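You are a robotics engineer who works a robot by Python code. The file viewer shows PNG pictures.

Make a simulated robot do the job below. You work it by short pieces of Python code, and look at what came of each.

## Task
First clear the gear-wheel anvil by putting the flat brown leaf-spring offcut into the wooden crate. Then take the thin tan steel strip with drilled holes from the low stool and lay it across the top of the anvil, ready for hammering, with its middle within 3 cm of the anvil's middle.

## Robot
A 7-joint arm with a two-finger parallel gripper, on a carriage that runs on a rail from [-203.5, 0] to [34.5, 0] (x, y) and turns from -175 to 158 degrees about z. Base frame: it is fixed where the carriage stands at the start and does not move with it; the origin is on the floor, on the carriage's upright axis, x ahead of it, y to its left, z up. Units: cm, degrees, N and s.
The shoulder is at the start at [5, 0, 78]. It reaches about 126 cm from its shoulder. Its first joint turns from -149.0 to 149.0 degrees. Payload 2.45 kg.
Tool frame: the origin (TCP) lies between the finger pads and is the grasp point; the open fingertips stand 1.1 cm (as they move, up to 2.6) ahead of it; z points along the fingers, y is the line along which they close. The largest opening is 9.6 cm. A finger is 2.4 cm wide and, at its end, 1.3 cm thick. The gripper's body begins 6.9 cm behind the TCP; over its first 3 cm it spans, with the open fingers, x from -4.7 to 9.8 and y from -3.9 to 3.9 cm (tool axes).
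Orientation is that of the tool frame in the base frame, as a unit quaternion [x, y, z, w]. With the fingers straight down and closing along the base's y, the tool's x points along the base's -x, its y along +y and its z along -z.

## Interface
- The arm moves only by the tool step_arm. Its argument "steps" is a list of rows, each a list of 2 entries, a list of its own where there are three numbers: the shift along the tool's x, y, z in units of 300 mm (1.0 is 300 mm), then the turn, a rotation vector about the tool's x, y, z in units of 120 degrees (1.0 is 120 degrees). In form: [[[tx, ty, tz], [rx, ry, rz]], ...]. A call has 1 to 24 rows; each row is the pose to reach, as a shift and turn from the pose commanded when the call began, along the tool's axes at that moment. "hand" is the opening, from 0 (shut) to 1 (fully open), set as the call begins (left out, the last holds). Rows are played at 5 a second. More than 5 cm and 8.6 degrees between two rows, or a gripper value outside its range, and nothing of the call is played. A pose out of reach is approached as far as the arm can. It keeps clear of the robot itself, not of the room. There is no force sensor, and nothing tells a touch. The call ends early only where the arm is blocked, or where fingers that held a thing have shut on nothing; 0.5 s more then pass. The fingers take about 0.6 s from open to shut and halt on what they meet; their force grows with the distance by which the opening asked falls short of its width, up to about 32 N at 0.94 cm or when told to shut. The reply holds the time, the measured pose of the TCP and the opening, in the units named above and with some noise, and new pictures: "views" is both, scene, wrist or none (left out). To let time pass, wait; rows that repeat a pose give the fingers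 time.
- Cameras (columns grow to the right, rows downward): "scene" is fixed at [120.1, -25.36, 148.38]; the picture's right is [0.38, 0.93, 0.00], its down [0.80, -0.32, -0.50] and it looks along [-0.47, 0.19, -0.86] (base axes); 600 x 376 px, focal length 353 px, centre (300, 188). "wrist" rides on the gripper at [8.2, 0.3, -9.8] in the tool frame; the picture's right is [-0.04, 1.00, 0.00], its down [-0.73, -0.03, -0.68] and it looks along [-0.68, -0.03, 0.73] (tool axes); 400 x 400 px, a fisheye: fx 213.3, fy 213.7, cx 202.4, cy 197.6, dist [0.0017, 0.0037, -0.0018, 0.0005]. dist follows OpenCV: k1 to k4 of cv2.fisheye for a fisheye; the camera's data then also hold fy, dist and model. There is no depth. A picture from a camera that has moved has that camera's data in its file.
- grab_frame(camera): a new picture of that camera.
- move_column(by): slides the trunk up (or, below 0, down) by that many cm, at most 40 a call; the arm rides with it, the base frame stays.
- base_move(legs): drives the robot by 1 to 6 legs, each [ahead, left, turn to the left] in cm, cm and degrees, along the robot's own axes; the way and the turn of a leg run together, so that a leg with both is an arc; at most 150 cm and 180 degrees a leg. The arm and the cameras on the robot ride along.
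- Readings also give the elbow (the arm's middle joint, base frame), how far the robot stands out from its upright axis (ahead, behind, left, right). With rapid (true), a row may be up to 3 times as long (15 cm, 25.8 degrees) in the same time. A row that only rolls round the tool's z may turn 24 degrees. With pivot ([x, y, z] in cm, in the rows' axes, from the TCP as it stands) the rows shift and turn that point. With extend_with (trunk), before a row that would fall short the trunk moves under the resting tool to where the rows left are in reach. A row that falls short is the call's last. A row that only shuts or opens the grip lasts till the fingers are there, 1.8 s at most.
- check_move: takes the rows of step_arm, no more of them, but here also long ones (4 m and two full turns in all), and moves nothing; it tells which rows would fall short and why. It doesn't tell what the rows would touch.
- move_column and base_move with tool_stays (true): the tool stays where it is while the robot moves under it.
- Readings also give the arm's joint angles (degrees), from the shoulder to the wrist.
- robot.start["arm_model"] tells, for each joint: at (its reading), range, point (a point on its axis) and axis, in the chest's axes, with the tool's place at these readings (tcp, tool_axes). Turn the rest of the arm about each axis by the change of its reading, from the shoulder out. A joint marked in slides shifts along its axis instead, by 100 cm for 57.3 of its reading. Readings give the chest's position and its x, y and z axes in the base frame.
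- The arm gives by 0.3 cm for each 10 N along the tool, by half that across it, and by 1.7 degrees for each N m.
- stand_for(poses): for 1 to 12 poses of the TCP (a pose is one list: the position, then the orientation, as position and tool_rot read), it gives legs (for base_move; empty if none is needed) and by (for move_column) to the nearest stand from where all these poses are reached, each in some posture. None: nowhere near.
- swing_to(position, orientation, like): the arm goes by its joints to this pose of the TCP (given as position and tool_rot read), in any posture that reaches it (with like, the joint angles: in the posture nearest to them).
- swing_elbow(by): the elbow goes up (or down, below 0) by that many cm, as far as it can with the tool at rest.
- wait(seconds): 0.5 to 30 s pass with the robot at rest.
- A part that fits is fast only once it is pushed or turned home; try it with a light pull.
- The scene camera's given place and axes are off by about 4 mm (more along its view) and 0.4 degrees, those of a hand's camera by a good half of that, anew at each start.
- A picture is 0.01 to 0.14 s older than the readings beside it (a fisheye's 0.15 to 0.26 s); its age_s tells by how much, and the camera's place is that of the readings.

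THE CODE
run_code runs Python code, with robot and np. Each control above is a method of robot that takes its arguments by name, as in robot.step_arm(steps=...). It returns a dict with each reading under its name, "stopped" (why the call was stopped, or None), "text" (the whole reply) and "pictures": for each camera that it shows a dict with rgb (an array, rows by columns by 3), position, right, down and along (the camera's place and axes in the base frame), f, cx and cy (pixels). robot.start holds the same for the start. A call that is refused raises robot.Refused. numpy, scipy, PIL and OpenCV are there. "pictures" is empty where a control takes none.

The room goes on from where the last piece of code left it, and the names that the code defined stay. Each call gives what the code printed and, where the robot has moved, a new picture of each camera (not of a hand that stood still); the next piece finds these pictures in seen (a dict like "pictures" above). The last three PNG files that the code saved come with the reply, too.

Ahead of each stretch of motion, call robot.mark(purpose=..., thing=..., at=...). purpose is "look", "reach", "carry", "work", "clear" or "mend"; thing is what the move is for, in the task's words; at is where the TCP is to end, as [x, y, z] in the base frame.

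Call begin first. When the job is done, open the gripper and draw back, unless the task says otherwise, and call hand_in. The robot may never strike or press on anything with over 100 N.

Request:
begin()

```text
The code runs in /workdir/runs/start0.
time_s: 0.0
position: [53.03, 10.84, 43.61]
tool_rot: [0.001, 1.0, 0.0, 0.0]
width: 9.61
joint angles: [-12.6, 75.5, 1.4, 1.4, 0.0, -75.5, 12.6]
elbow: [43.44, 8.75, 67.72]
trunk travel left (down, up): [-28.5, 42.5]
robot x, y, heading: [0.28, 0.14, 0.2]
stands out: [57.7, 224.5, 24.5, 21.8]
chest position: [0.01, 0.09, 78.05]
chest axes: [[1.0, 0.0, 0.0], [0.0, 1.0, 0.0], [0.0, 0.0, 1.0]]
at 0 s; pictures: scene, wrist
```

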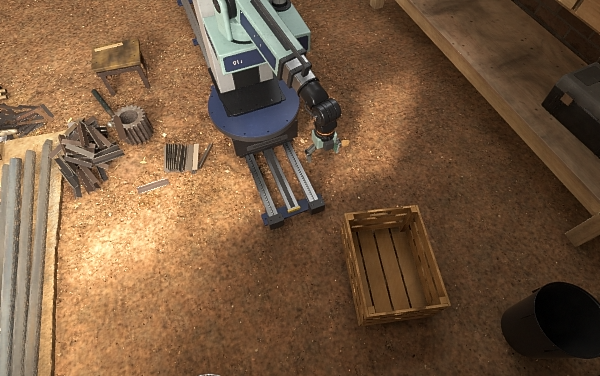

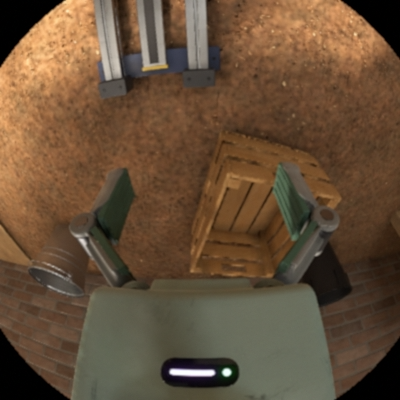

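```python
from PIL import Image
import cv2, json
s=robot.start
for k,v in s.items():
    if k!='pictures': print(k,v)
for c,p in s['pictures'].items():
    print(c,{k:v for k,v in p.items() if k!='rgb'})
fr=[robot.grab_frame(camera='scene')['pictures']['scene']['rgb'].astype(float) for i in range(12)]
S0=np.mean(fr,0)
def crop(img,box,z,name):
    x0,y0,x1,y1=box
    c=np.clip(img[y0:y1,x0:x1],0,255).astype(np.uint8)
    c=cv2.resize(c,None,fx=z,fy=z,interpolation=cv2.INTER_CUBIC)
    Image.fromarray(c).save(name)
crop(S0,(60,20,200,160),7,'a.png')
crop(S0,(0,0,600,376),2,'b.png')
```

```text
stopped None
text time_s: 0.0
position: [53.03, 10.84, 43.61]
tool_rot: [0.001, 1.0, 0.0, 0.0]
width: 9.61
joint angles: [-12.6, 75.5, 1.4, 1.4, 0.0, -75.5, 12.6]
elbow: [43.44, 8.75, 67.72]
trunk travel left (down, up): [-28.5, 42.5]
robot x, y, heading: [0.28, 0.14, 0.2]
stands out: [57.7, 224.5, 24.5, 21.8]
chest position: [0.01, 0.09, 78.05]
chest axes: [[1.0, 0.0, 0.0], [0.0, 1.0, 0.0], [0.0, 0.0, 1.0]]
time_s 0.0
position [53.03, 10.84, 43.61]
tool_rot [0.001, 1.0, 0.0, 0.0]
width 9.61
joint angles [-12.6, 75.5, 1.4, 1.4, 0.0, -75.5, 12.6]
elbow [43.44, 8.75, 67.72]
trunk travel left (down, up) [-28.5, 42.5]
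robot x, y, heading [0.28, 0.14, 0.2]
stands out [57.7, 224.5, 24.5, 21.8]
chest position [0.01, 0.09, 78.05]
chest axes [[1.0, 0.0, 0.0], [0.0, 1.0, 0.0], [0.0, 0.0, 1.0]]
arm_model {'at': [-12.63, 75.45, 1.39, 1.39, 0.0, -75.45, 12.64], 'range': [[-147.0, 147.0], [38.0, 138.0], [0.0, 17.0], [0.0, 17.0], [-164.0, 164.0], [-115.0, 115.0], [-172.0, 172.0]], 'point': [[5.0, 0.0, -13.0], [5.0, 0.0, 0.0], [39.4, 7.71, -9.15], [43.58, 8.65, -10.26], [43.58, 8.65, -10.26], [53.03, 10.76, -12.77], [53.03, 10.76, -19.27]], 'axis': [[0.0, 0.0, -1.0], [0.2187, -0.9758, 0.0], [0.9445, 0.2117, -0.2512], [0.9445, 0.2117, -0.2512], [0.9445, 0.2117, -0.2512], [0.2187, -0.9758, 0.0001], [0.0, -0.0001, -1.0]], 'slides': [False, False, True, True, False, False, False], 'tcp': [53.03, 10.76, -34.43], 'tool_axes': [[-1.0, 0.0, 0.0], [0.0, 1.0, -0.0001], [0.0, -0.0001, -1.0]]}
scene {'position': array([120.1 , -25.36, 148.38]), 'right': array([0.3751, 0.927 , 0.    ]), 'down': array([ 0.8006, -0.324 , -0.5041]), 'along': array([-0.4673,  0.1891, -0.8636]), 'f': 353.2, 'cx': 300.0, 'cy': 188.0, 'age_s': 0.039}
wrist {'position': array([44.9 , 11.04, 53.35]), 'right': array([0.0402, 0.9992, 0.    ]), 'down': array([ 0.7323, -0.0295,  0.6804]), 'along': array([ 0.6798, -0.0273, -0.7328]), 'f': 213.3, 'cx': 202.4, 'cy': 197.6, 'fy': 213.7, 'dist': array([ 0.0017,  0.0037, -0.0018,  0.0005]), 'model': 'fisheye', 'age_s': 0.17}
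at 0 s; pictures: a.png, b.png
```

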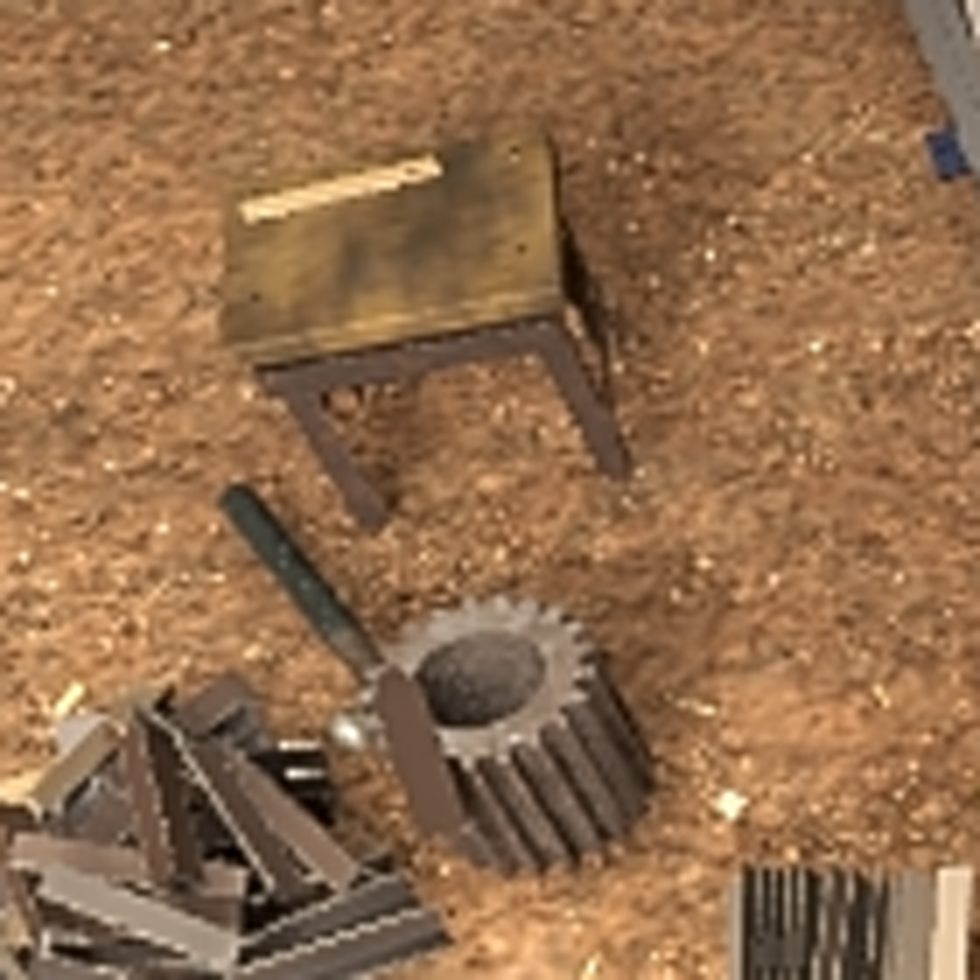

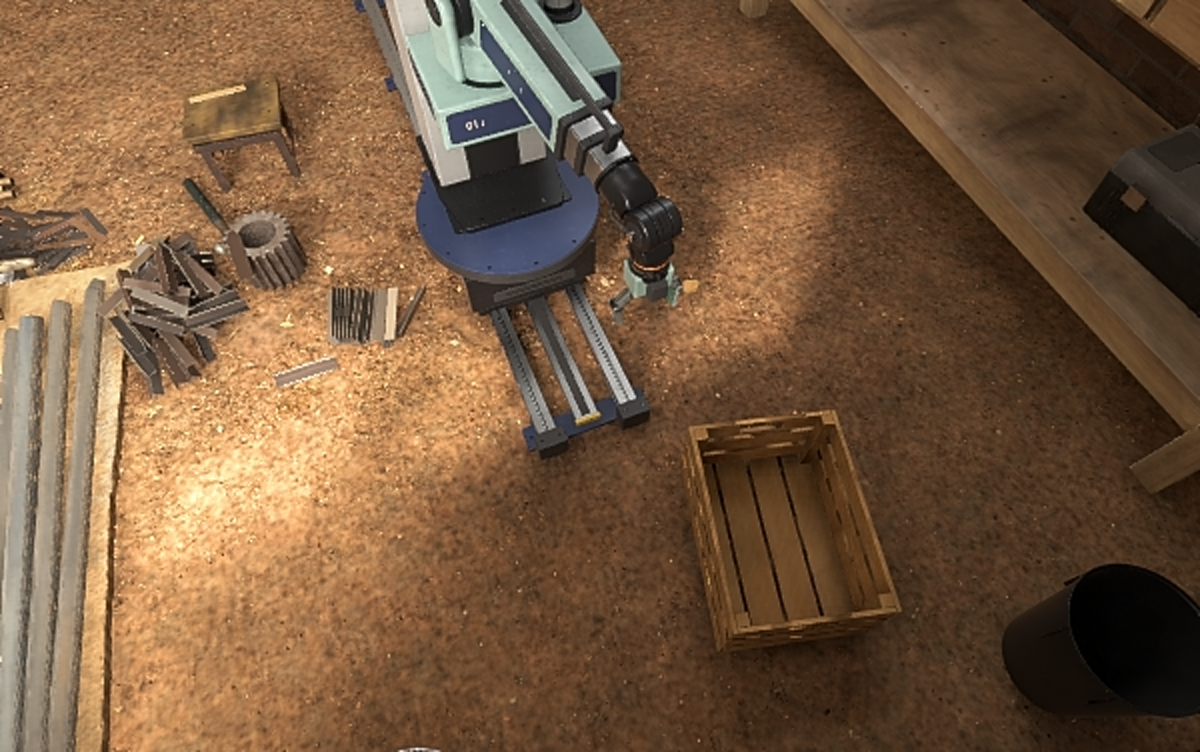

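```python
from scipy.spatial.transform import Rotation as R, Slerp
np.set_printoptions(precision=2,suppress=True)
SC=s['pictures']['scene']
def ray(p,u,v):
    if p.get('model')=='fisheye':
        K=np.array([[p['f'],0,p['cx']],[0,p['fy'],p['cy']],[0,0,1]])
        a=(u-p['cx'])/p['f'];b=(v-p['cy'])/p['fy'];td=np.hypot(a,b);t=td;k=p['dist']
        for i in range(10): t=td/(1+k[0]*t**2+k[1]*t**4+k[2]*t**6+k[3]*t**8)
        d=np.array([a/td*np.sin(t),b/td*np.sin(t),np.cos(t)])
    else:
        d=np.array([(u-p['cx'])/p['f'],(v-p['cy'])/p['f'],1])
    w=d[0]*np.array(p['right'])+d[1]*np.array(p['down'])+d[2]*np.array(p['along'])
    return np.array(p['position']),w/np.linalg.norm(w)
def onz(p,u,v,z):
    o,d=ray(p,u,v);return o+d*(z-o[2])/d[2]
def proj(p,X):
    X=np.atleast_2d(X)-p['position']
    x=X@p['right'];y=X@p['down'];z=X@p['along']
    if p.get('model')=='fisheye':
        r=np.hypot(x,y);t=np.arctan2(r,z);k=p['dist'];td=t*(1+k[0]*t**2+k[1]*t**4+k[2]*t**6+k[3]*t**8)
        return np.stack([p['cx']+p['f']*td*x/r,p['cy']+p['fy']*td*y/r],1)
    return np.stack([p['cx']+p['f']*x/z,p['cy']+p['f']*y/z],1)
def tri(rs):
    A=np.zeros((3,3));b=np.zeros(3)
    for o,d in rs:
        M=np.eye(3)-np.outer(d,d);A+=M;b+=M@o
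    X=np.linalg.solve(A,b)
    return X,[np.linalg.norm(np.cross(X-o,d)) for o,d in rs]
A=lambda x,y:(60+(x+.5)/7-.5,20+(y+.5)/7-.5)
for n,uv in dict(anv_top=A(482,678),tooth_top=A(562,720),tooth_bot=A(620,835),off1=A(392,672),off2=A(445,832),strip1=A(243,213),strip2=A(440,165),leg1=A(375,528),leg2=A(620,477),stc1=A(250,368),stc2=A(562,308)).items():
    print(n,uv,[onz(SC,*uv,z) for z in (0,10,15,20,25,30)])
for n,uv in dict(c1=(345,213.5),c2=(417.5,205),c3=(450,305),c4=(362,319),b1=(359,325),i1=(357,231)).items():
    print(n,uv,[onz(SC,*uv,z) for z in (0,10,15,20,25,30)])
crop(S0,(100,95,165,160),14,'a.png')
crop(S0,(330,190,470,340),6,'b.png')
```

```text
anv_top (128.42857142857144, 116.42857142857143) [array([-38.08, -63.47,   0.  ]), array([-27.42, -60.9 ,  10.  ]), array([-22.09, -59.61,  15.  ]), array([-16.76, -58.33,  20.  ]), array([-11.43, -57.05,  25.  ]), array([ -6.1 , -55.76,  30.  ])]
tooth_top (139.85714285714286, 122.42857142857143) [array([-31.36, -58.32,   0.  ]), array([-21.15, -56.1 ,  10.  ]), array([-16.05, -54.99,  15.  ]), array([-10.95, -53.88,  20.  ]), array([ -5.84, -52.77,  25.  ]), array([ -0.74, -51.66,  30.  ])]
tooth_bot (148.14285714285714, 138.85714285714286) [array([-18.28, -56.1 ,   0.  ]), array([ -8.95, -54.03,  10.  ]), array([ -4.29, -52.99,  15.  ]), array([  0.38, -51.96,  20.  ]), array([  5.04, -50.92,  25.  ]), array([  9.7 , -49.88,  30.  ])]
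off1 (115.57142857142857, 115.57142857142857) [array([-41.38, -69.96,   0.  ]), array([-30.5 , -66.95,  10.  ]), array([-25.05, -65.45,  15.  ]), array([-19.61, -63.95,  20.  ]), array([-14.17, -62.45,  25.  ]), array([ -8.73, -60.94,  30.  ])]
off2 (123.14285714285714, 138.42857142857144) [array([-23.53, -68.33,   0.  ]), array([-13.85, -65.43,  10.  ]), array([ -9.01, -63.99,  15.  ]), array([ -4.17, -62.54,  20.  ]), array([  0.67, -61.09,  25.  ]), array([  5.51, -59.64,  30.  ])]
strip1 (94.28571428571428, 50.0) [array([-102.16,  -75.27,    0.  ]), array([-87.18, -71.9 ,  10.  ]), array([-79.69, -70.22,  15.  ]), array([-72.2 , -68.54,  20.  ]), array([-64.71, -66.86,  25.  ]), array([-57.22, -65.18,  30.  ])]
strip2 (122.42857142857143, 43.14285714285714) [array([-102.23,  -57.9 ,    0.  ]), array([-87.25, -55.71,  10.  ]), array([-79.76, -54.61,  15.  ]), array([-72.26, -53.52,  20.  ]), array([-64.77, -52.42,  25.  ]), array([-57.28, -51.32,  30.  ])]
leg1 (113.14285714285714, 95.0) [array([-57.86, -69.21,   0.  ]), array([-45.86, -66.26,  10.  ]), array([-39.87, -64.78,  15.  ]), array([-33.87, -63.3 ,  20.  ]), array([-27.87, -61.83,  25.  ]), array([-21.88, -60.35,  30.  ])]
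leg2 (148.14285714285714, 87.71428571428571) [array([-56.17, -49.55,   0.  ]), array([-44.29, -47.92,  10.  ]), array([-38.35, -47.11,  15.  ]), array([-32.41, -46.29,  20.  ]), array([-26.47, -45.48,  25.  ]), array([-20.53, -44.66,  30.  ])]
stc1 (95.28571428571428, 72.14285714285714) [array([-81.21, -76.77,   0.  ]), array([-67.64, -73.3 ,  10.  ]), array([-60.86, -71.57,  15.  ]), array([-54.08, -69.84,  20.  ]), array([-47.29, -68.11,  25.  ]), array([-40.51, -66.37,  30.  ])]
stc2 (139.85714285714286, 63.57142857142857) [array([-78.76, -50.68,   0.  ]), array([-65.36, -48.97,  10.  ]), array([-58.66, -48.12,  15.  ]), array([-51.96, -47.27,  20.  ]), array([-45.26, -46.41,  25.  ]), array([-38.56, -45.56,  30.  ])]
c1 (345, 213.5) [array([60.47, 21.43,  0.  ]), array([64.48, 18.28, 10.  ]), array([66.49, 16.7 , 15.  ]), array([68.5 , 15.12, 20.  ]), array([70.51, 13.55, 25.  ]), array([72.52, 11.97, 30.  ])]
c2 (417.5, 205) [array([69.3 , 55.17,  0.  ]), array([72.72, 49.75, 10.  ]), array([74.43, 47.03, 15.  ]), array([76.15, 44.32, 20.  ]), array([77.86, 41.61, 25.  ]), array([79.57, 38.89, 30.  ])]
c3 (450, 305) [array([113.94,  43.09,   0.  ]), array([114.35,  38.48,  10.  ]), array([114.56,  36.17,  15.  ]), array([114.77,  33.87,  20.  ]), array([114.98,  31.56,  25.  ]), array([115.18,  29.25,  30.  ])]
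c4 (362, 319) [array([105.34,   7.36,   0.  ]), array([106.33,   5.15,  10.  ]), array([106.83,   4.05,  15.  ]), array([107.33,   2.95,  20.  ]), array([107.83,   1.85,  25.  ]), array([108.32,   0.74,  30.  ])]
b1 (359, 325) [array([106.92,   5.22,   0.  ]), array([107.81,   3.16,  10.  ]), array([108.25,   2.13,  15.  ]), array([108.69,   1.1 ,  20.  ]), array([109.14,   0.07,  25.  ]), array([109.58,  -0.96,  30.  ])]
i1 (357, 231) [array([70.48, 22.65,  0.  ]), array([73.83, 19.41, 10.  ]), array([75.5 , 17.79, 15.  ]), array([77.17, 16.17, 20.  ]), array([78.84, 14.56, 25.  ]), array([80.52, 12.94, 30.  ])]
at 0 s; pictures: a.png, b.png
```

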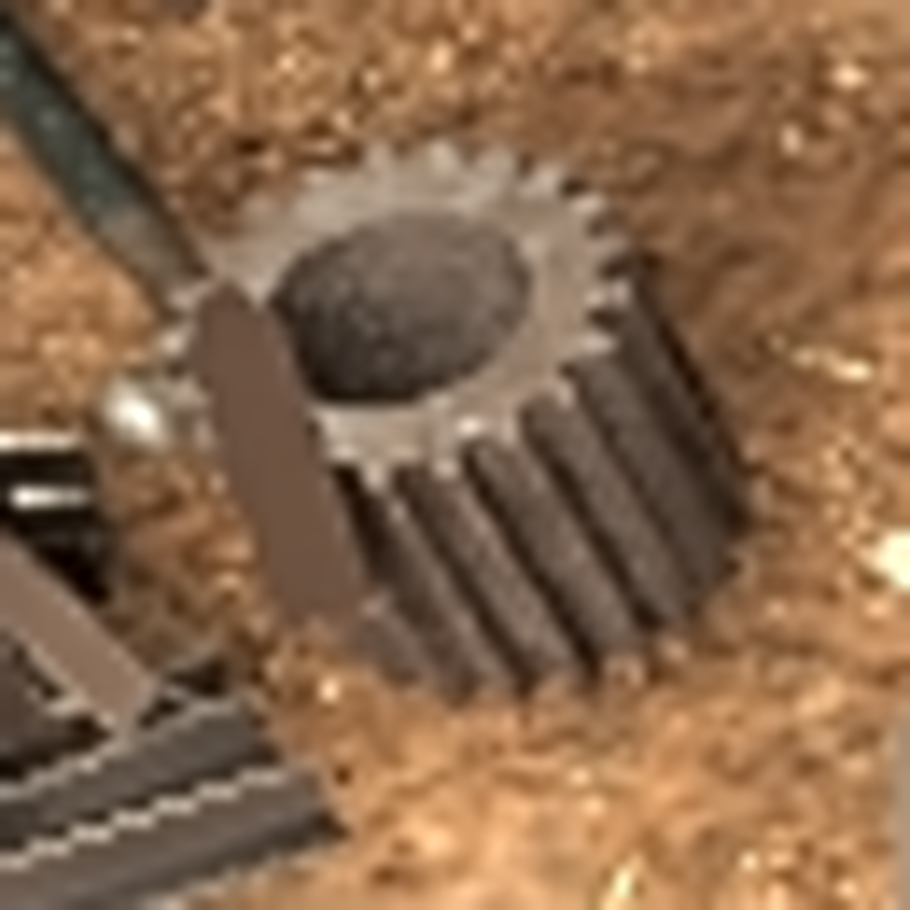

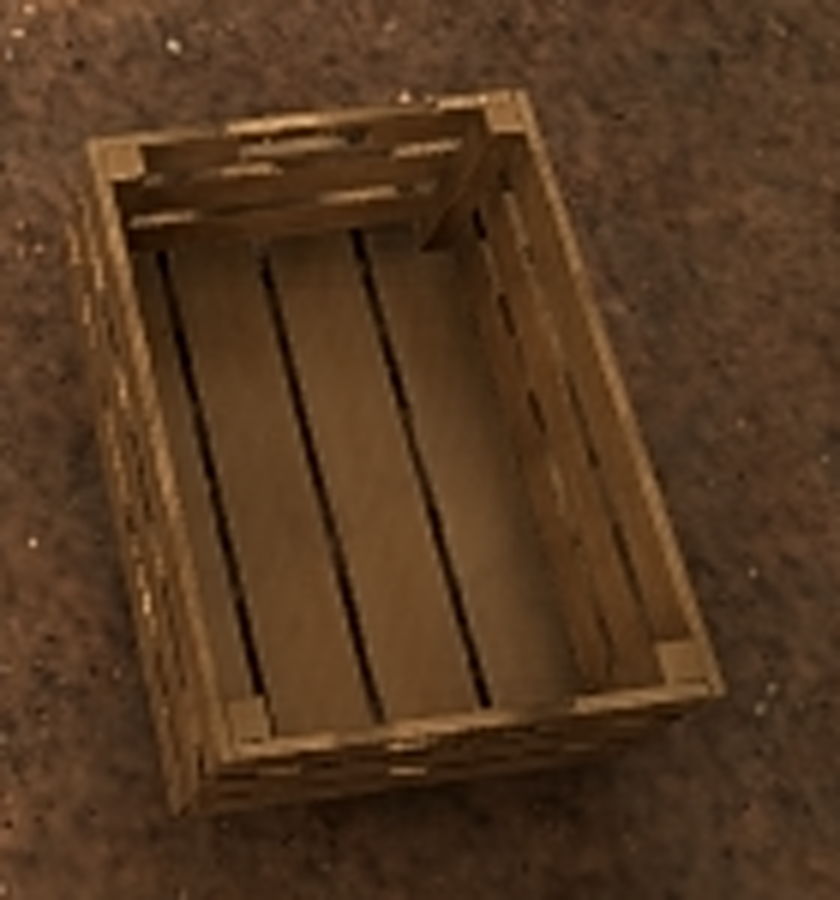

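```python
def down(h): # fingers down, heading h from the start orientation
    return R.from_euler('z',h,degrees=True)*R.from_quat([0,1,0,0])
CP=np.array(s['position']);CR=R.from_quat(s['tool_rot'])
g=robot.grab_frame(camera='wrist');print(g['text'])
def rows_of(poses):
    return [[(CR.inv().apply(p-CP)/30).tolist(),((CR.inv()*r).as_rotvec(degrees=True)/120).tolist()] for p,r in poses]
def stats(poses):
    pp=[(CP,CR)]+list(poses)
    return len(poses),max(np.linalg.norm(b[0]-a[0]) for a,b in zip(pp,pp[1:])),max(np.degrees((a[1].inv()*b[1]).magnitude()) for a,b in zip(pp,pp[1:]))
def play(poses,hand=None,**kw):
    global CP,CR,last
    a=dict(steps=rows_of(poses),**kw)
    if hand is not None:a['hand']=hand
    last=robot.step_arm(**a)
    print(last['text'])
    if last['stopped']:
        print('STOPPED',last['stopped']);CP=np.array(last['position']);CR=R.from_quat(last['tool_rot'])
    else: CP,CR=np.array(poses[-1][0]),poses[-1][1]
    print('cmd',CP,'err',np.array(last['position'])-CP,(R.from_quat(last['tool_rot'])*CR.inv()).as_rotvec(degrees=True))
    return last
def ease(n,a=2,b=2):
    w=np.ones(n)
    for i in range(min(a,n)):w[i]=min(w[i],(i+1)/(a+1))
    for i in range(min(b,n)):w[n-1-i]=min(w[n-1-i],(i+1)/(b+1))
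    return np.cumsum(w)/w.sum()
SH=np.array([5.,0.])
def arc(p0,h0,p1,h1,ts):
    a0=np.arctan2(p0[1]-SH[1],p0[0]-SH[0]);a1=np.arctan2(p1[1]-SH[1],p1[0]-SH[0])
    r0=np.hypot(*(p0[:2]-SH));r1=np.hypot(*(p1[:2]-SH))
    u=np.linspace(0,1,400);a=a0+(a1-a0)*u;r=r0+(r1-r0)*u**2
    P=np.stack([SH[0]+r*np.cos(a),SH[1]+r*np.sin(a),p0[2]+(p1[2]-p0[2])*u**2],1)
    L=np.r_[0,np.cumsum(np.linalg.norm(np.diff(P,axis=0),axis=1))];L/=L[-1]
    return [(np.array([np.interp(t,L,P[:,k]) for k in range(3)]),down(h0+(h1-h0)*t)) for t in ts]
def line(p1,r1,n,a=1,b=2):
    sl=Slerp([0,1],R.concatenate([CR,r1]))
    return [(CP+(np.array(p1)-CP)*t,sl(min(t,1))) for t in ease(n,a,b)]
def shot(cam,n=8):
    ps=[robot.grab_frame(camera=cam)['pictures'][cam] for i in range(n)]
    p=dict(ps[-1]);p['rgb']=np.mean([q['rgb'].astype(float) for q in ps[1:]],0)
    for k in ('position','right','down','along'):p[k]=np.mean([q[k] for q in ps],0)
    return p
ps=arc(CP,0,np.array([-6.,-61,33]),-168,ease(24,1,2))
print(stats(ps));print(robot.check_move(steps=rows_of(ps))['text'])
```

```text
taken
(24, np.float64(4.756932137602634), np.float64(7.466666666666686))
every row is in reach
at 0 s; pictures: scene, wrist
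```

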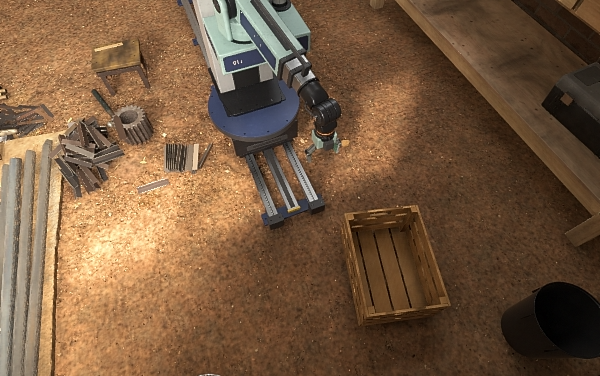

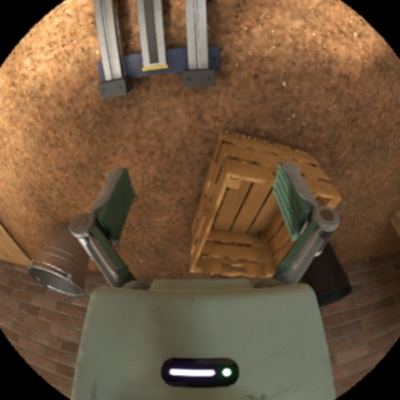

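```python
W0=shot('wrist')
robot.mark(purpose='reach',thing='flat brown leaf-spring offcut',at=[-19,-65,15])
play(ps,hand=0.68)
W1=shot('wrist');S1=shot('scene')
crop(W1['rgb'],(0,0,400,400),2.5,'a.png')
crop(W0['rgb'],(170,110,360,300),5,'b.png')
```

```text
time_s: 5.5
position: [-5.96, -61.09, 32.95]
tool_rot: [0.994, 0.105, 0.0, 0.0]
width: 6.5
joint angles: [100.1, 69.4, 5.8, 5.8, 0.0, -69.4, 67.8]
elbow: [-4.27, -51.88, 58.28]
joints allow a turn about the tool's z of: [100.0, -240.0]
trunk travel left (down, up): [-28.5, 42.5]
robot x, y, heading: [0.28, 0.14, 0.2]
stands out: [55.5, 224.5, 24.5, 66.5]
chest position: [0.01, 0.09, 78.05]
chest axes: [[1.0, 0.0, 0.0], [0.0, 1.0, 0.0], [0.0, 0.0, 1.0]]
cmd [ -6. -61.  33.] err [ 0.04 -0.09 -0.05] [0.   0.   0.06]
at 6 s; pictures: scene, wrist, a.png, b.png
```

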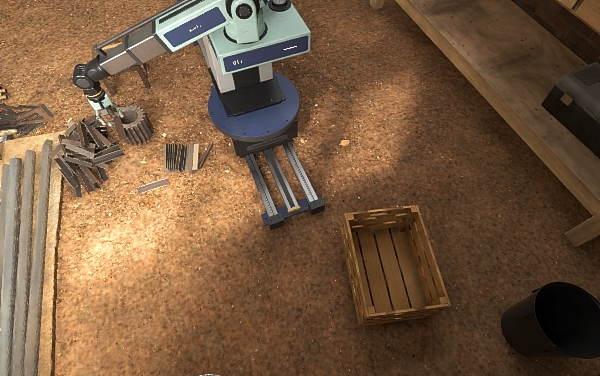

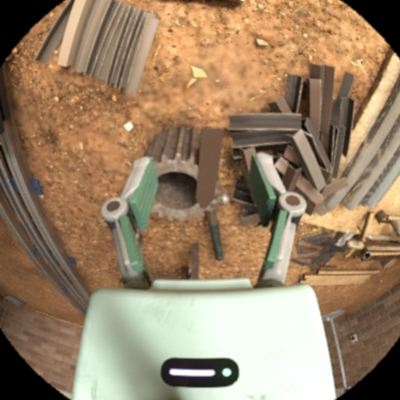

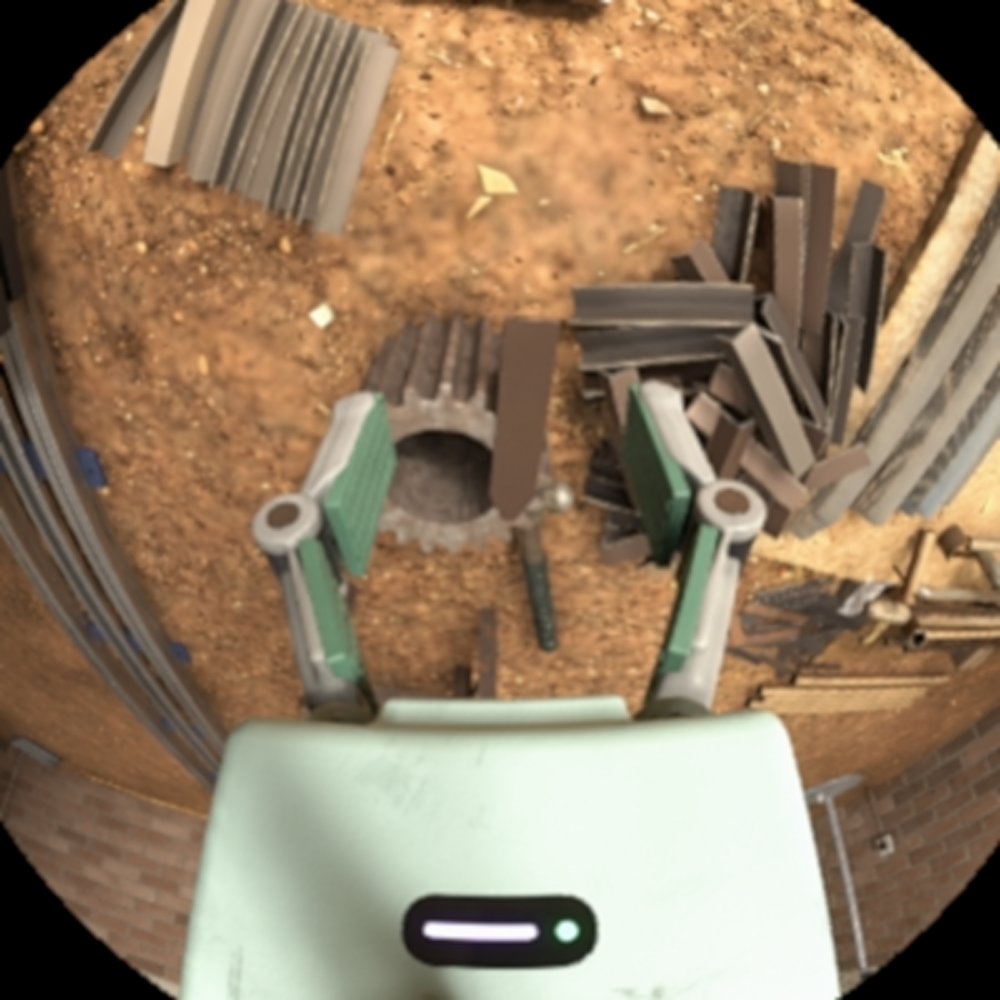

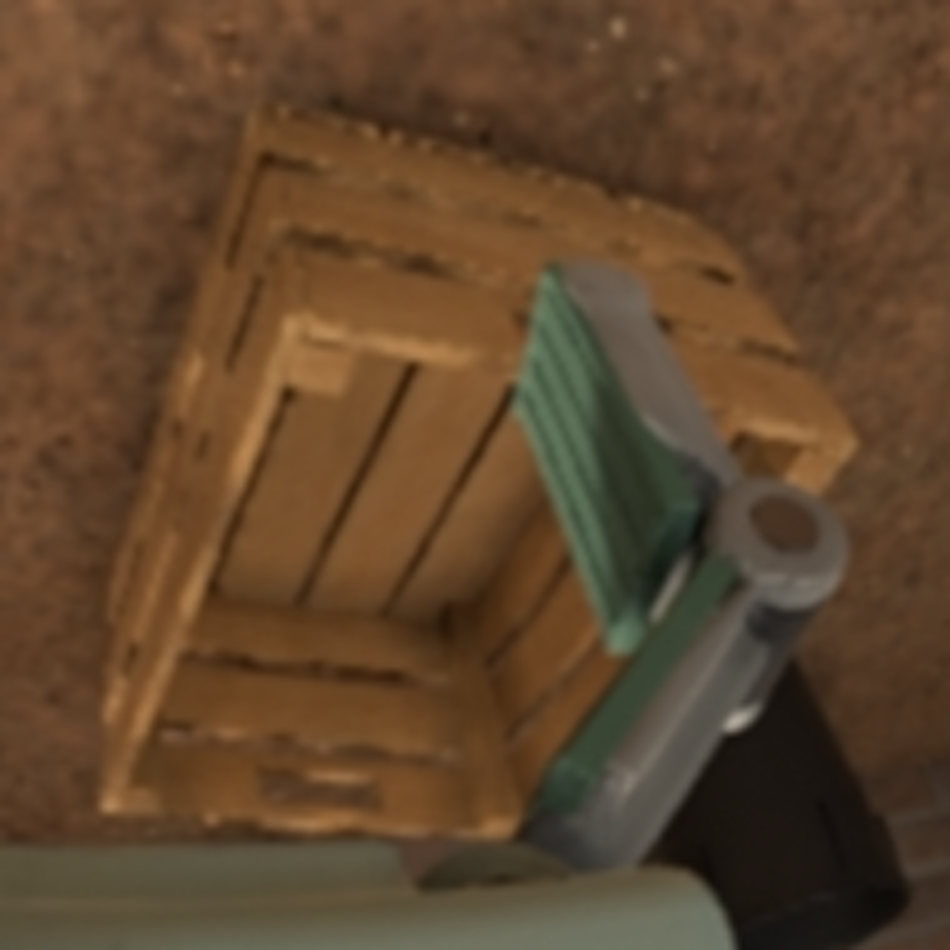

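```python
def C(x0,y0,z): return lambda x,y:(x0+(x+.5)/z-.5,y0+(y+.5)/z-.5)
a=C(100,95,14);w=C(0,0,2.5)
for n,(p,q) in dict(tip=((222,280),(508,521)),e1=((372,600),(505,320)),e2=((285,622),(559,322)),ctr=((400,308),(443,477)),chip=((900,555),(321,316)),ball=((135,412),(562,495))).items():
    print(n,tri([ray(SC,*a(*p)),ray(W1,*w(*q))]))
a=C(330,190,6);w=C(170,110,5)
for n,(p,q) in dict(c1=((88,140),(285,315)),c2=((527,89),(860,440)),c3=((725,693),(520,838)),c4=((215,762),(100,810)),b4=((175,812),(110,600))).items():
    print(n,tri([ray(SC,*a(*p)),ray(W0,*w(*q))]))
crop(W1['rgb'],(120,110,300,240),6,'a.png')
```

```text
tip (array([-20.38, -63.87,  20.12]), [np.float64(0.14366802914615281), np.float64(0.14366802914616486)])
e1 (array([-10.14, -62.34,  14.19]), [np.float64(0.5218863900525328), np.float64(0.5218863900525188)])
e2 (array([ -9.65, -65.22,  14.65]), [np.float64(0.3497424052896319), np.float64(0.34974240528964917)])
ctr (array([-21.59, -59.59,  15.57]), [np.float64(0.09912541913736611), np.float64(0.09912541913734566)])
chip (array([-17.3 , -47.36,   1.53]), [np.float64(0.3799331935195298), np.float64(0.37993319351952837)])
ball (array([-31.62, -71.78,   4.67]), [np.float64(0.6461802137286217), np.float64(0.6461802137286071)])
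c1 (array([68.6 , 14.62, 21.11]), [np.float64(0.010918673640047775), np.float64(0.010918673640043737)])
c2 (array([76.31, 43.72, 20.99]), [np.float64(0.16070745645288548), np.float64(0.1607074564528626)])
c3 (array([114.87,  33.73,  21.1 ]), [np.float64(0.23153361805889272), np.float64(0.2315336180588982)])
c4 (array([107.19,   4.28,  21.1 ]), [np.float64(0.1183167952255929), np.float64(0.11831679522558569)])
b4 (array([107.18,   4.46,   3.56]), [np.float64(0.04582481767137484), np.float64(0.04582481767137959)])
at 6 s; pictures: a.png
```

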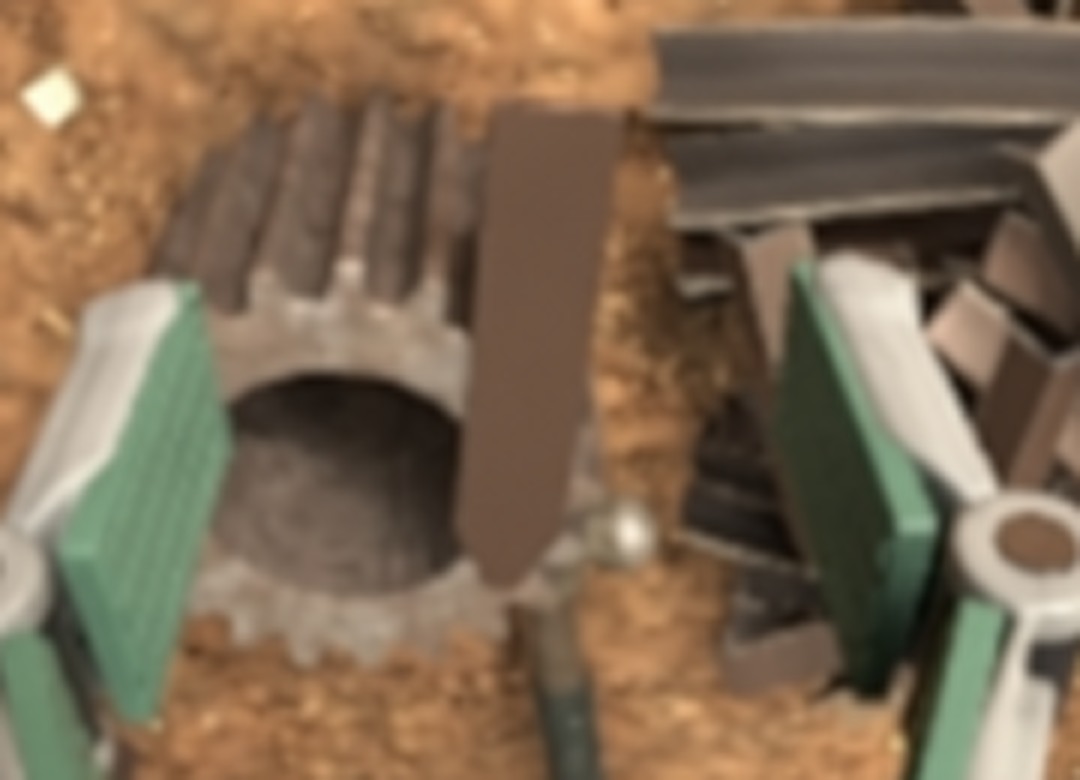

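```python
w=C(120,110,6)
for z in (13,14,15):
    print(z,[onz(W1,*w(*q),z) for q in [(497,108),(622,114),(500,590),(345,484),(350,262),(432,280)]])
robot.mark(purpose='reach',thing='flat brown leaf-spring offcut',at=[-14,-64.2,23])
ps=line([-14,-64.2,23],down(-172),5);print(stats(ps))
play(ps)
W2=shot('wrist')
crop(W2['rgb'],(90,80,310,300),5,'a.png')
```

```text
13 [array([-10.84, -62.05,  13.  ]), array([-10.44, -65.17,  13.  ]), array([-27.68, -65.07,  13.  ]), array([-23.92, -59.55,  13.  ]), array([-15.97, -58.91,  13.  ]), array([-16.19, -61.18,  13.  ])]
14 [array([-10.4 , -61.98,  14.  ]), array([-10.01, -64.99,  14.  ]), array([-26.67, -64.89,  14.  ]), array([-23.04, -59.56,  14.  ]), array([-15.36, -58.94,  14.  ]), array([-15.57, -61.14,  14.  ])]
15 [array([ -9.96, -61.9 ,  15.  ]), array([ -9.58, -64.81,  15.  ]), array([-25.67, -64.72,  15.  ]), array([-22.16, -59.57,  15.  ]), array([-14.75, -58.97,  15.  ]), array([-14.95, -61.09,  15.  ])]
(5, np.float64(3.7714285714285722), np.float64(1.142857142857147))
time_s: 7.0
position: [-13.93, -64.48, 22.7]
tool_rot: [0.997, 0.074, 0.001, -0.001]
width: 6.5
joint angles: [106.4, 63.6, 8.4, 8.4, 0.1, -63.7, 65.2]
elbow: [-11.25, -56.05, 48.85]
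joints allow a turn about the tool's z of: [100.0, -230.0]
trunk travel left (down, up): [-28.5, 42.5]
robot x, y, heading: [0.28, 0.14, 0.2]
stands out: [55.5, 224.5, 24.5, 69.9]
chest position: [0.01, 0.09, 78.05]
chest axes: [[1.0, 0.0, 0.0], [0.0, 1.0, 0.0], [0.0, 0.0, 1.0]]
cmd [-14.  -64.2  23. ] err [ 0.07 -0.28 -0.3 ] [ 0.12 -0.11  0.49]
at 7 s; pictures: scene, wrist, a.png
```

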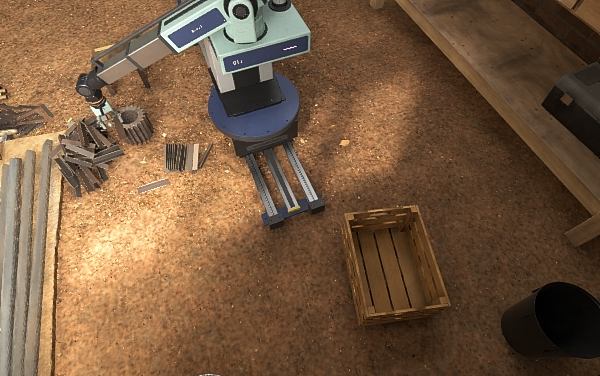

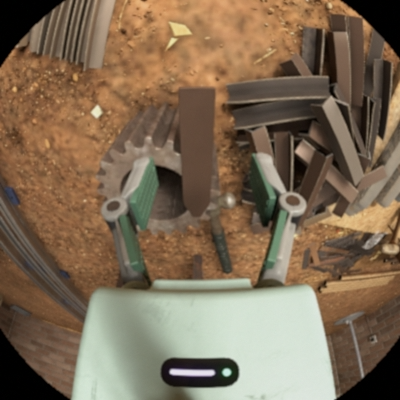

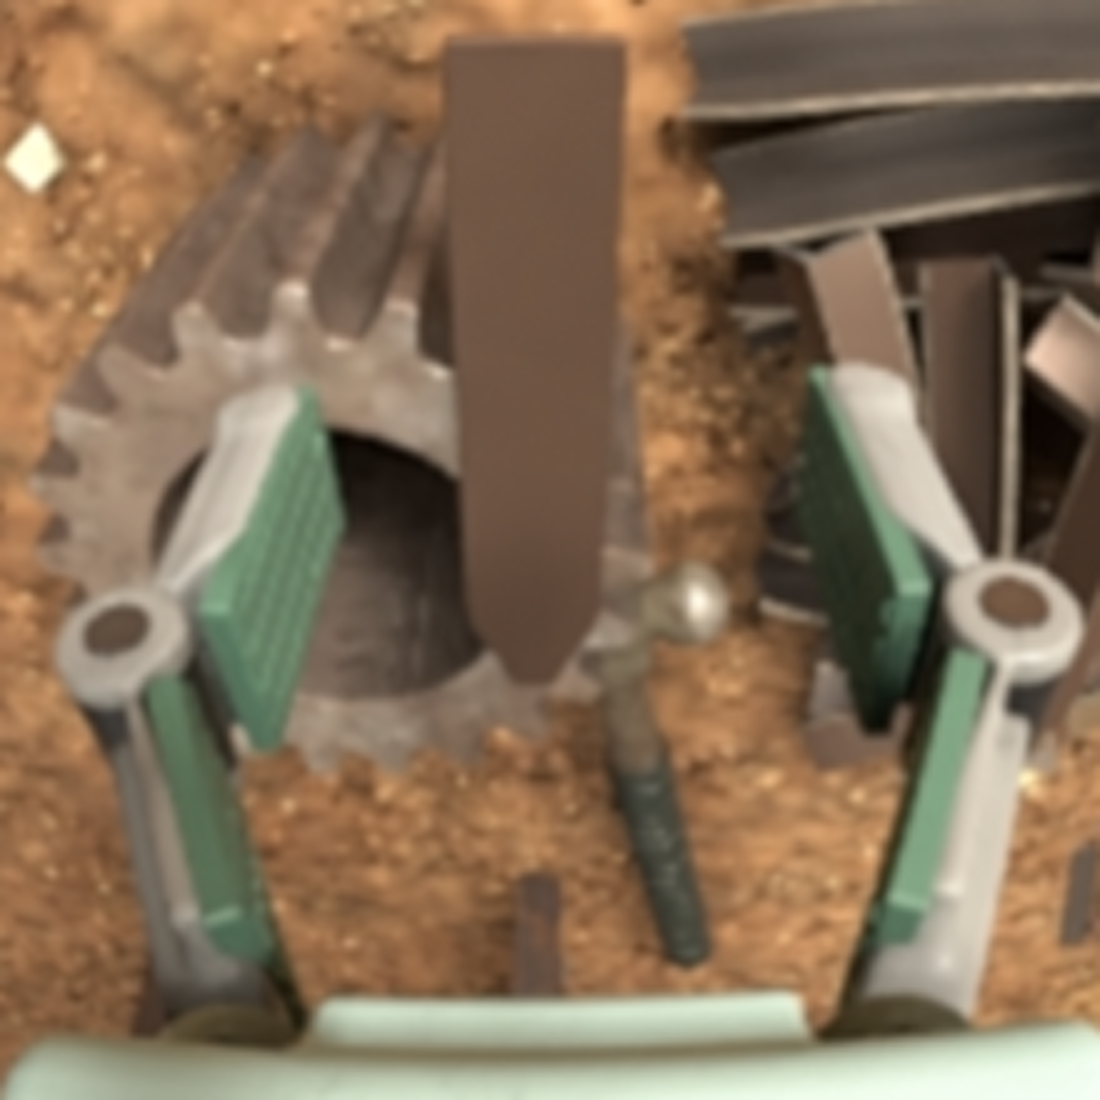

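```python
w1=C(120,110,6);w2=C(90,80,5)
print({k:v for k,v in W2.items() if k!='rgb'})
for n,(p,q) in dict(e1=((497,106),(446,42)),e2=((623,113),(627,44)),tip=((500,589),(536,686)),t1=((350,270),(293,293)),t2=((432,287),(402,308)),t0=((265,275),(193,314)),chip=((52,97),(35,159)),ball=((625,535),(692,602))).items():
    print(n,tri([ray(W1,*w1(*p)),ray(W2,*w2(*q))]))
def toolcam(p,P,Rm):
    q=dict(p);q['position']=Rm.inv().apply(p['position']-P)
    for k in('right','down','along'):q[k]=Rm.inv().apply(p[k])
    return q
TC=toolcam(W2,CP,CR);print(TC['position'],TC['along'])
def onx(p,u,v,x):
    o,d=ray(p,u,v);return o+d*(x-o[0])/d[0]
print(onx(TC,*w2(312,390),1.2),onx(TC,*w2(345,522),-1.2),onx(TC,*w2(812,367),1.2),onx(TC,*w2(790,505),-1.2))
w0=C(170,110,5);print(onx(TC,*w0(545,265),1.2),onx(TC,*w0(512,398),-1.2))
def ortho(p,z,x0,x1,y0,y1,k,name=None,grid=1):
    xs=np.arange(x0,x1,1/k);ys=np.arange(y1,y0,-1/k);X,Y=np.meshgrid(xs,ys)
    uv=proj(p,np.stack([X.ravel(),Y.ravel(),np.full(X.size,z)],1)).astype(np.float32)
    im=cv2.remap(np.clip(p['rgb'],0,255).astype(np.uint8),uv[:,0].reshape(X.shape),uv[:,1].reshape(X.shape),cv2.INTER_CUBIC)
    if grid:
        for x in np.arange(np.ceil(x0),x1,grid):
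            for y in np.arange(np.ceil(y0),y1,grid):cv2.circle(im,(int((x-x0)*k),int((y1-y)*k)),1,(0,255,255),-1)
            if x%2==0:cv2.putText(im,'%d'%x,(int((x-x0)*k)-14,12),0,.4,(0,0,255))
        for y in np.arange(np.ceil(y0),y1,grid):
            if y%2==0:cv2.putText(im,'%d'%y,(0,int((y1-y)*k)+4),0,.4,(0,0,255))
    if name:Image.fromarray(im).save(name)
    return im
Image.fromarray(np.vstack([np.hstack([ortho(p,13,-34,-6,-70,-50,25) for p in (W1,W2)]),np.hstack([ortho(dict(SC,rgb=S0),z,-34,-6,-70,-50,25) for z in (13,14)])])).save('a.png')
```

```text
{'position': array([ -5.75, -63.72,  32.65]), 'right': array([ 0.11, -0.99, -0.  ]), 'down': array([-0.73, -0.08,  0.68]), 'along': array([-0.67, -0.07, -0.74]), 'f': 213.3, 'cx': 202.4, 'cy': 197.6, 'fy': 213.7, 'dist': array([ 0.,  0., -0.,  0.]), 'model': 'fisheye', 'age_s': 0.172}
e1 (array([-10.36, -62.04,  13.83]), [np.float64(0.08469292309640979), np.float64(0.08469292309641187)])
e2 (array([-10.17, -65.19,  13.45]), [np.float64(0.09340783232160249), np.float64(0.09340783232160217)])
tip (array([-29.63, -65.39,  10.94]), [np.float64(0.06239817745550556), np.float64(0.0623981774555005)])
t1 (array([-16.31, -58.98,  12.64]), [np.float64(0.1287724595798926), np.float64(0.12877245957987915)])
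t2 (array([-16.61, -61.3 ,  12.46]), [np.float64(0.13306873009053896), np.float64(0.1330687300905397)])
t0 (array([-17.11, -56.58,  12.25]), [np.float64(0.0908425215934897), np.float64(0.09084252159347812)])
chip (array([-18.17, -46.68,  -0.27]), [np.float64(0.2362554753612678), np.float64(0.23625547536126532)])
ball (array([-37.71, -72.87,  -1.94]), [np.float64(0.22393737673418476), np.float64(0.22393737673420008)])
[ 8.24  0.67 -9.65] [-0.68 -0.02  0.74]
[ 1.2  -2.86  1.97] [-1.2  -2.84  2.21] [1.2  3.64 2.19] [-1.2   3.6   2.34]
[1.2  5.14 1.06] [-1.2   5.2   1.34]
at 7 s; pictures: a.png
```

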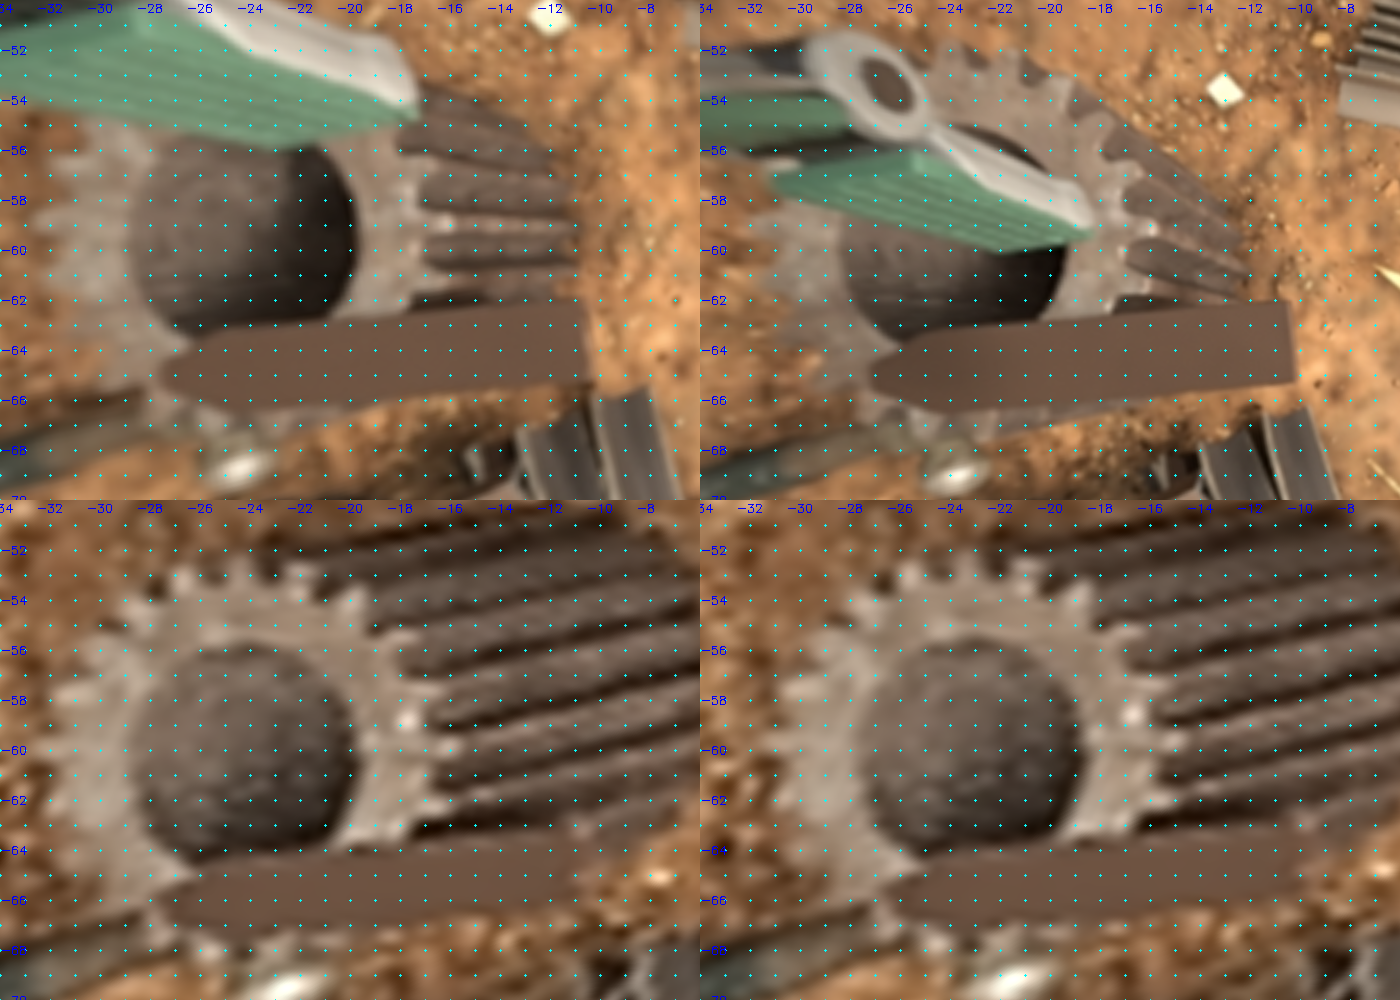

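```python
print([robot.grab_frame(camera='wrist')['pictures']['wrist']['position'] for i in range(4)])
robot.mark(purpose='reach',thing='flat brown leaf-spring offcut',at=[-13.5,-63.8,14.6])
ps=line([-13.5,-63.7,14.65],down(-175),6,1,3);print(stats(ps))
play(ps,hand=0.56)
W3=shot('wrist');print(W3['position'])
crop(W3['rgb'],(40,60,320,300),4,'a.png')
```

```text
[array([ -5.75, -63.72,  32.65]), array([ -5.75, -63.72,  32.65]), array([ -5.75, -63.72,  32.65]), array([ -5.75, -63.72,  32.65])]
(6, np.float64(2.0949716585195155), np.float64(0.7499999999999977))
time_s: 8.5
position: [-13.29, -63.83, 14.56]
tool_rot: [0.999, 0.045, 0.001, -0.001]
width: 5.42
joint angles: [106.0, 57.9, 9.3, 9.3, 0.0, -58.1, 68.8]
elbow: [-11.04, -55.87, 41.74]
joints allow a turn about the tool's z of: [100.0, -240.0]
trunk travel left (down, up): [-28.5, 42.5]
robot x, y, heading: [0.28, 0.14, 0.2]
stands out: [55.5, 224.5, 24.5, 68.7]
chest position: [0.01, 0.09, 78.05]
chest axes: [[1.0, 0.0, 0.0], [0.0, 1.0, 0.0], [0.0, 0.0, 1.0]]
cmd [-13.5  -63.7   14.65] err [ 0.21 -0.13 -0.09] [ 0.12 -0.11  0.16]
[ -5.13 -63.69  24.38]
at 9 s; pictures: scene, wrist, a.png
```

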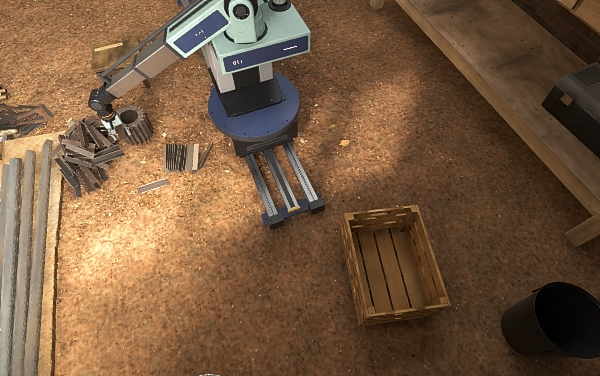

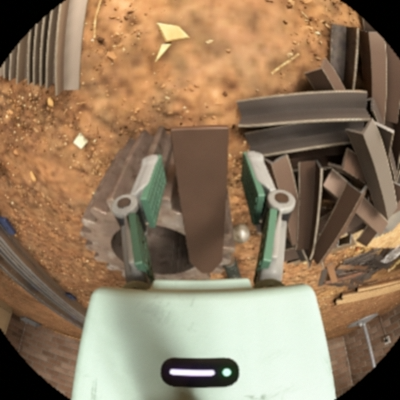

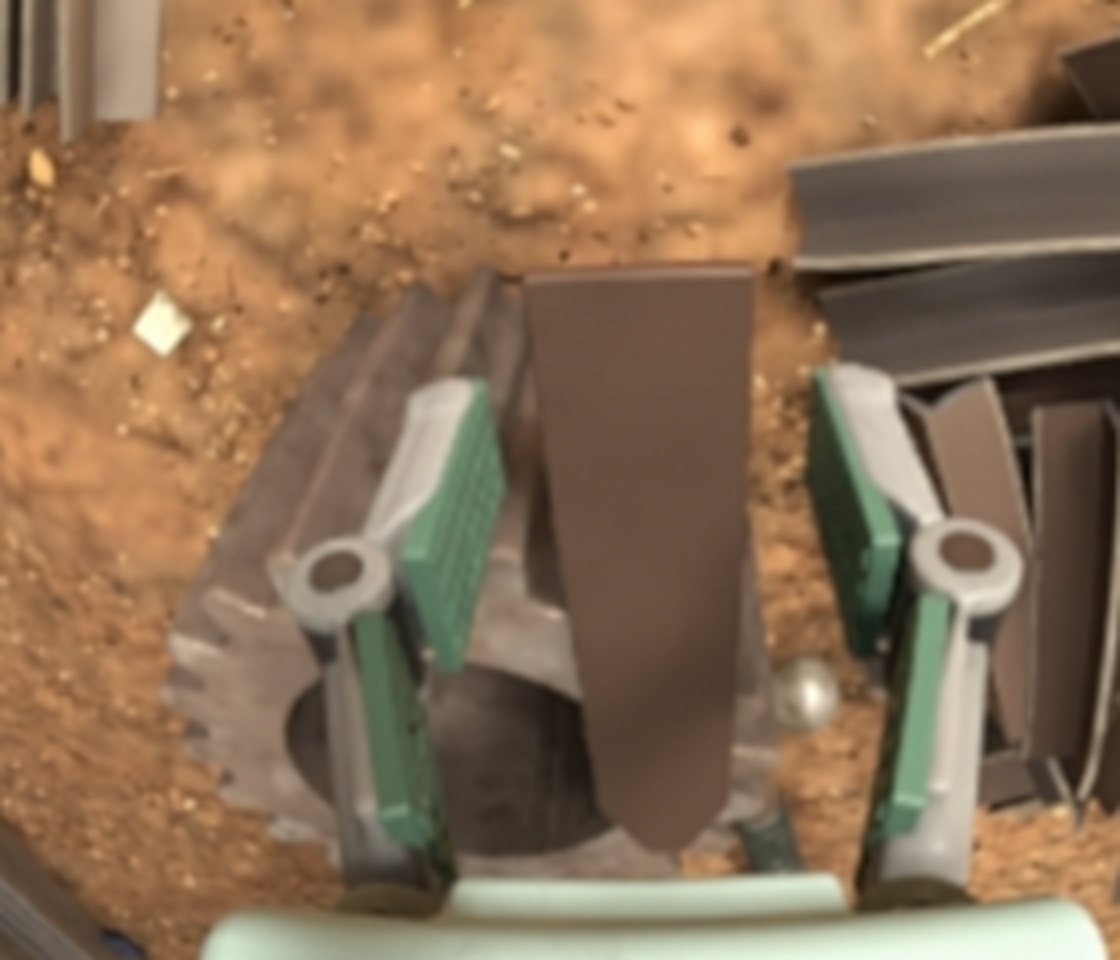

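```python
w3=C(40,60,4)
for n,(p,q,r) in dict(e1=((497,106),(446,40),(523,274)),e2=((623,113),(627,41),(754,263)),tip=((500,589),(536,686),(665,853)),chip=((52,97),(35,159),(163,324)),ball=((625,535),(692,602),(808,695))).items():
    print(n,tri([ray(W1,*w1(*p)),ray(W2,*w2(*q)),ray(W3,*w3(*r))]))
for z in (12.5,13,13.5,14):
    print(z,[np.linalg.norm(onz(W,*w(*a),z)-onz(W,*w(*b),z)) for W,w,a,b in ((W1,w1,(497,108),(623,115)),(W2,w2,(446,46),(627,47)),(W3,w3,(523,285),(755,274)))])
Image.fromarray(np.vstack([np.hstack([ortho(p,z,-34,-8,-70,-50,22) for p in (W1,W2,W3)]) for z in (12.3,13)])).save('a.png')
```

```text
e1 (array([-10.49, -62.05,  13.06]), [np.float64(0.25015942138038183), np.float64(0.033812179497168984), np.float64(0.2182921564045601)])
e2 (array([-10.22, -65.31,  12.87]), [np.float64(0.24747211756959656), np.float64(0.017236395430843623), np.float64(0.23050586777474788)])
tip (array([-27.8 , -65.19,  12.71]), [np.float64(0.12639065533693516), np.float64(0.13166980978258602), np.float64(0.06303584061358754)])
chip (array([-18.35, -46.44,  -0.91]), [np.float64(0.3268484078154398), np.float64(0.1654811843271059), np.float64(0.16220152835865015)])
ball (array([-34.9 , -72.08,   1.15]), [np.float64(0.24152569441922217), np.float64(0.23999094860536693), np.float64(0.13733147476215893)])
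12.5 [np.float64(3.2253064219195666), np.float64(3.37208024830536), np.float64(3.5125662968245743)]
13 [np.float64(3.1719955719704913), np.float64(3.2884058004565886), np.float64(3.3647310149716905)]
13.5 [np.float64(3.1186847220214022), np.float64(3.204731352607824), np.float64(3.2168957331187995)]
14 [np.float64(3.0653738720723127), np.float64(3.1210569047590457), np.float64(3.0690604512659156)]
at 9 s; pictures: a.png
```

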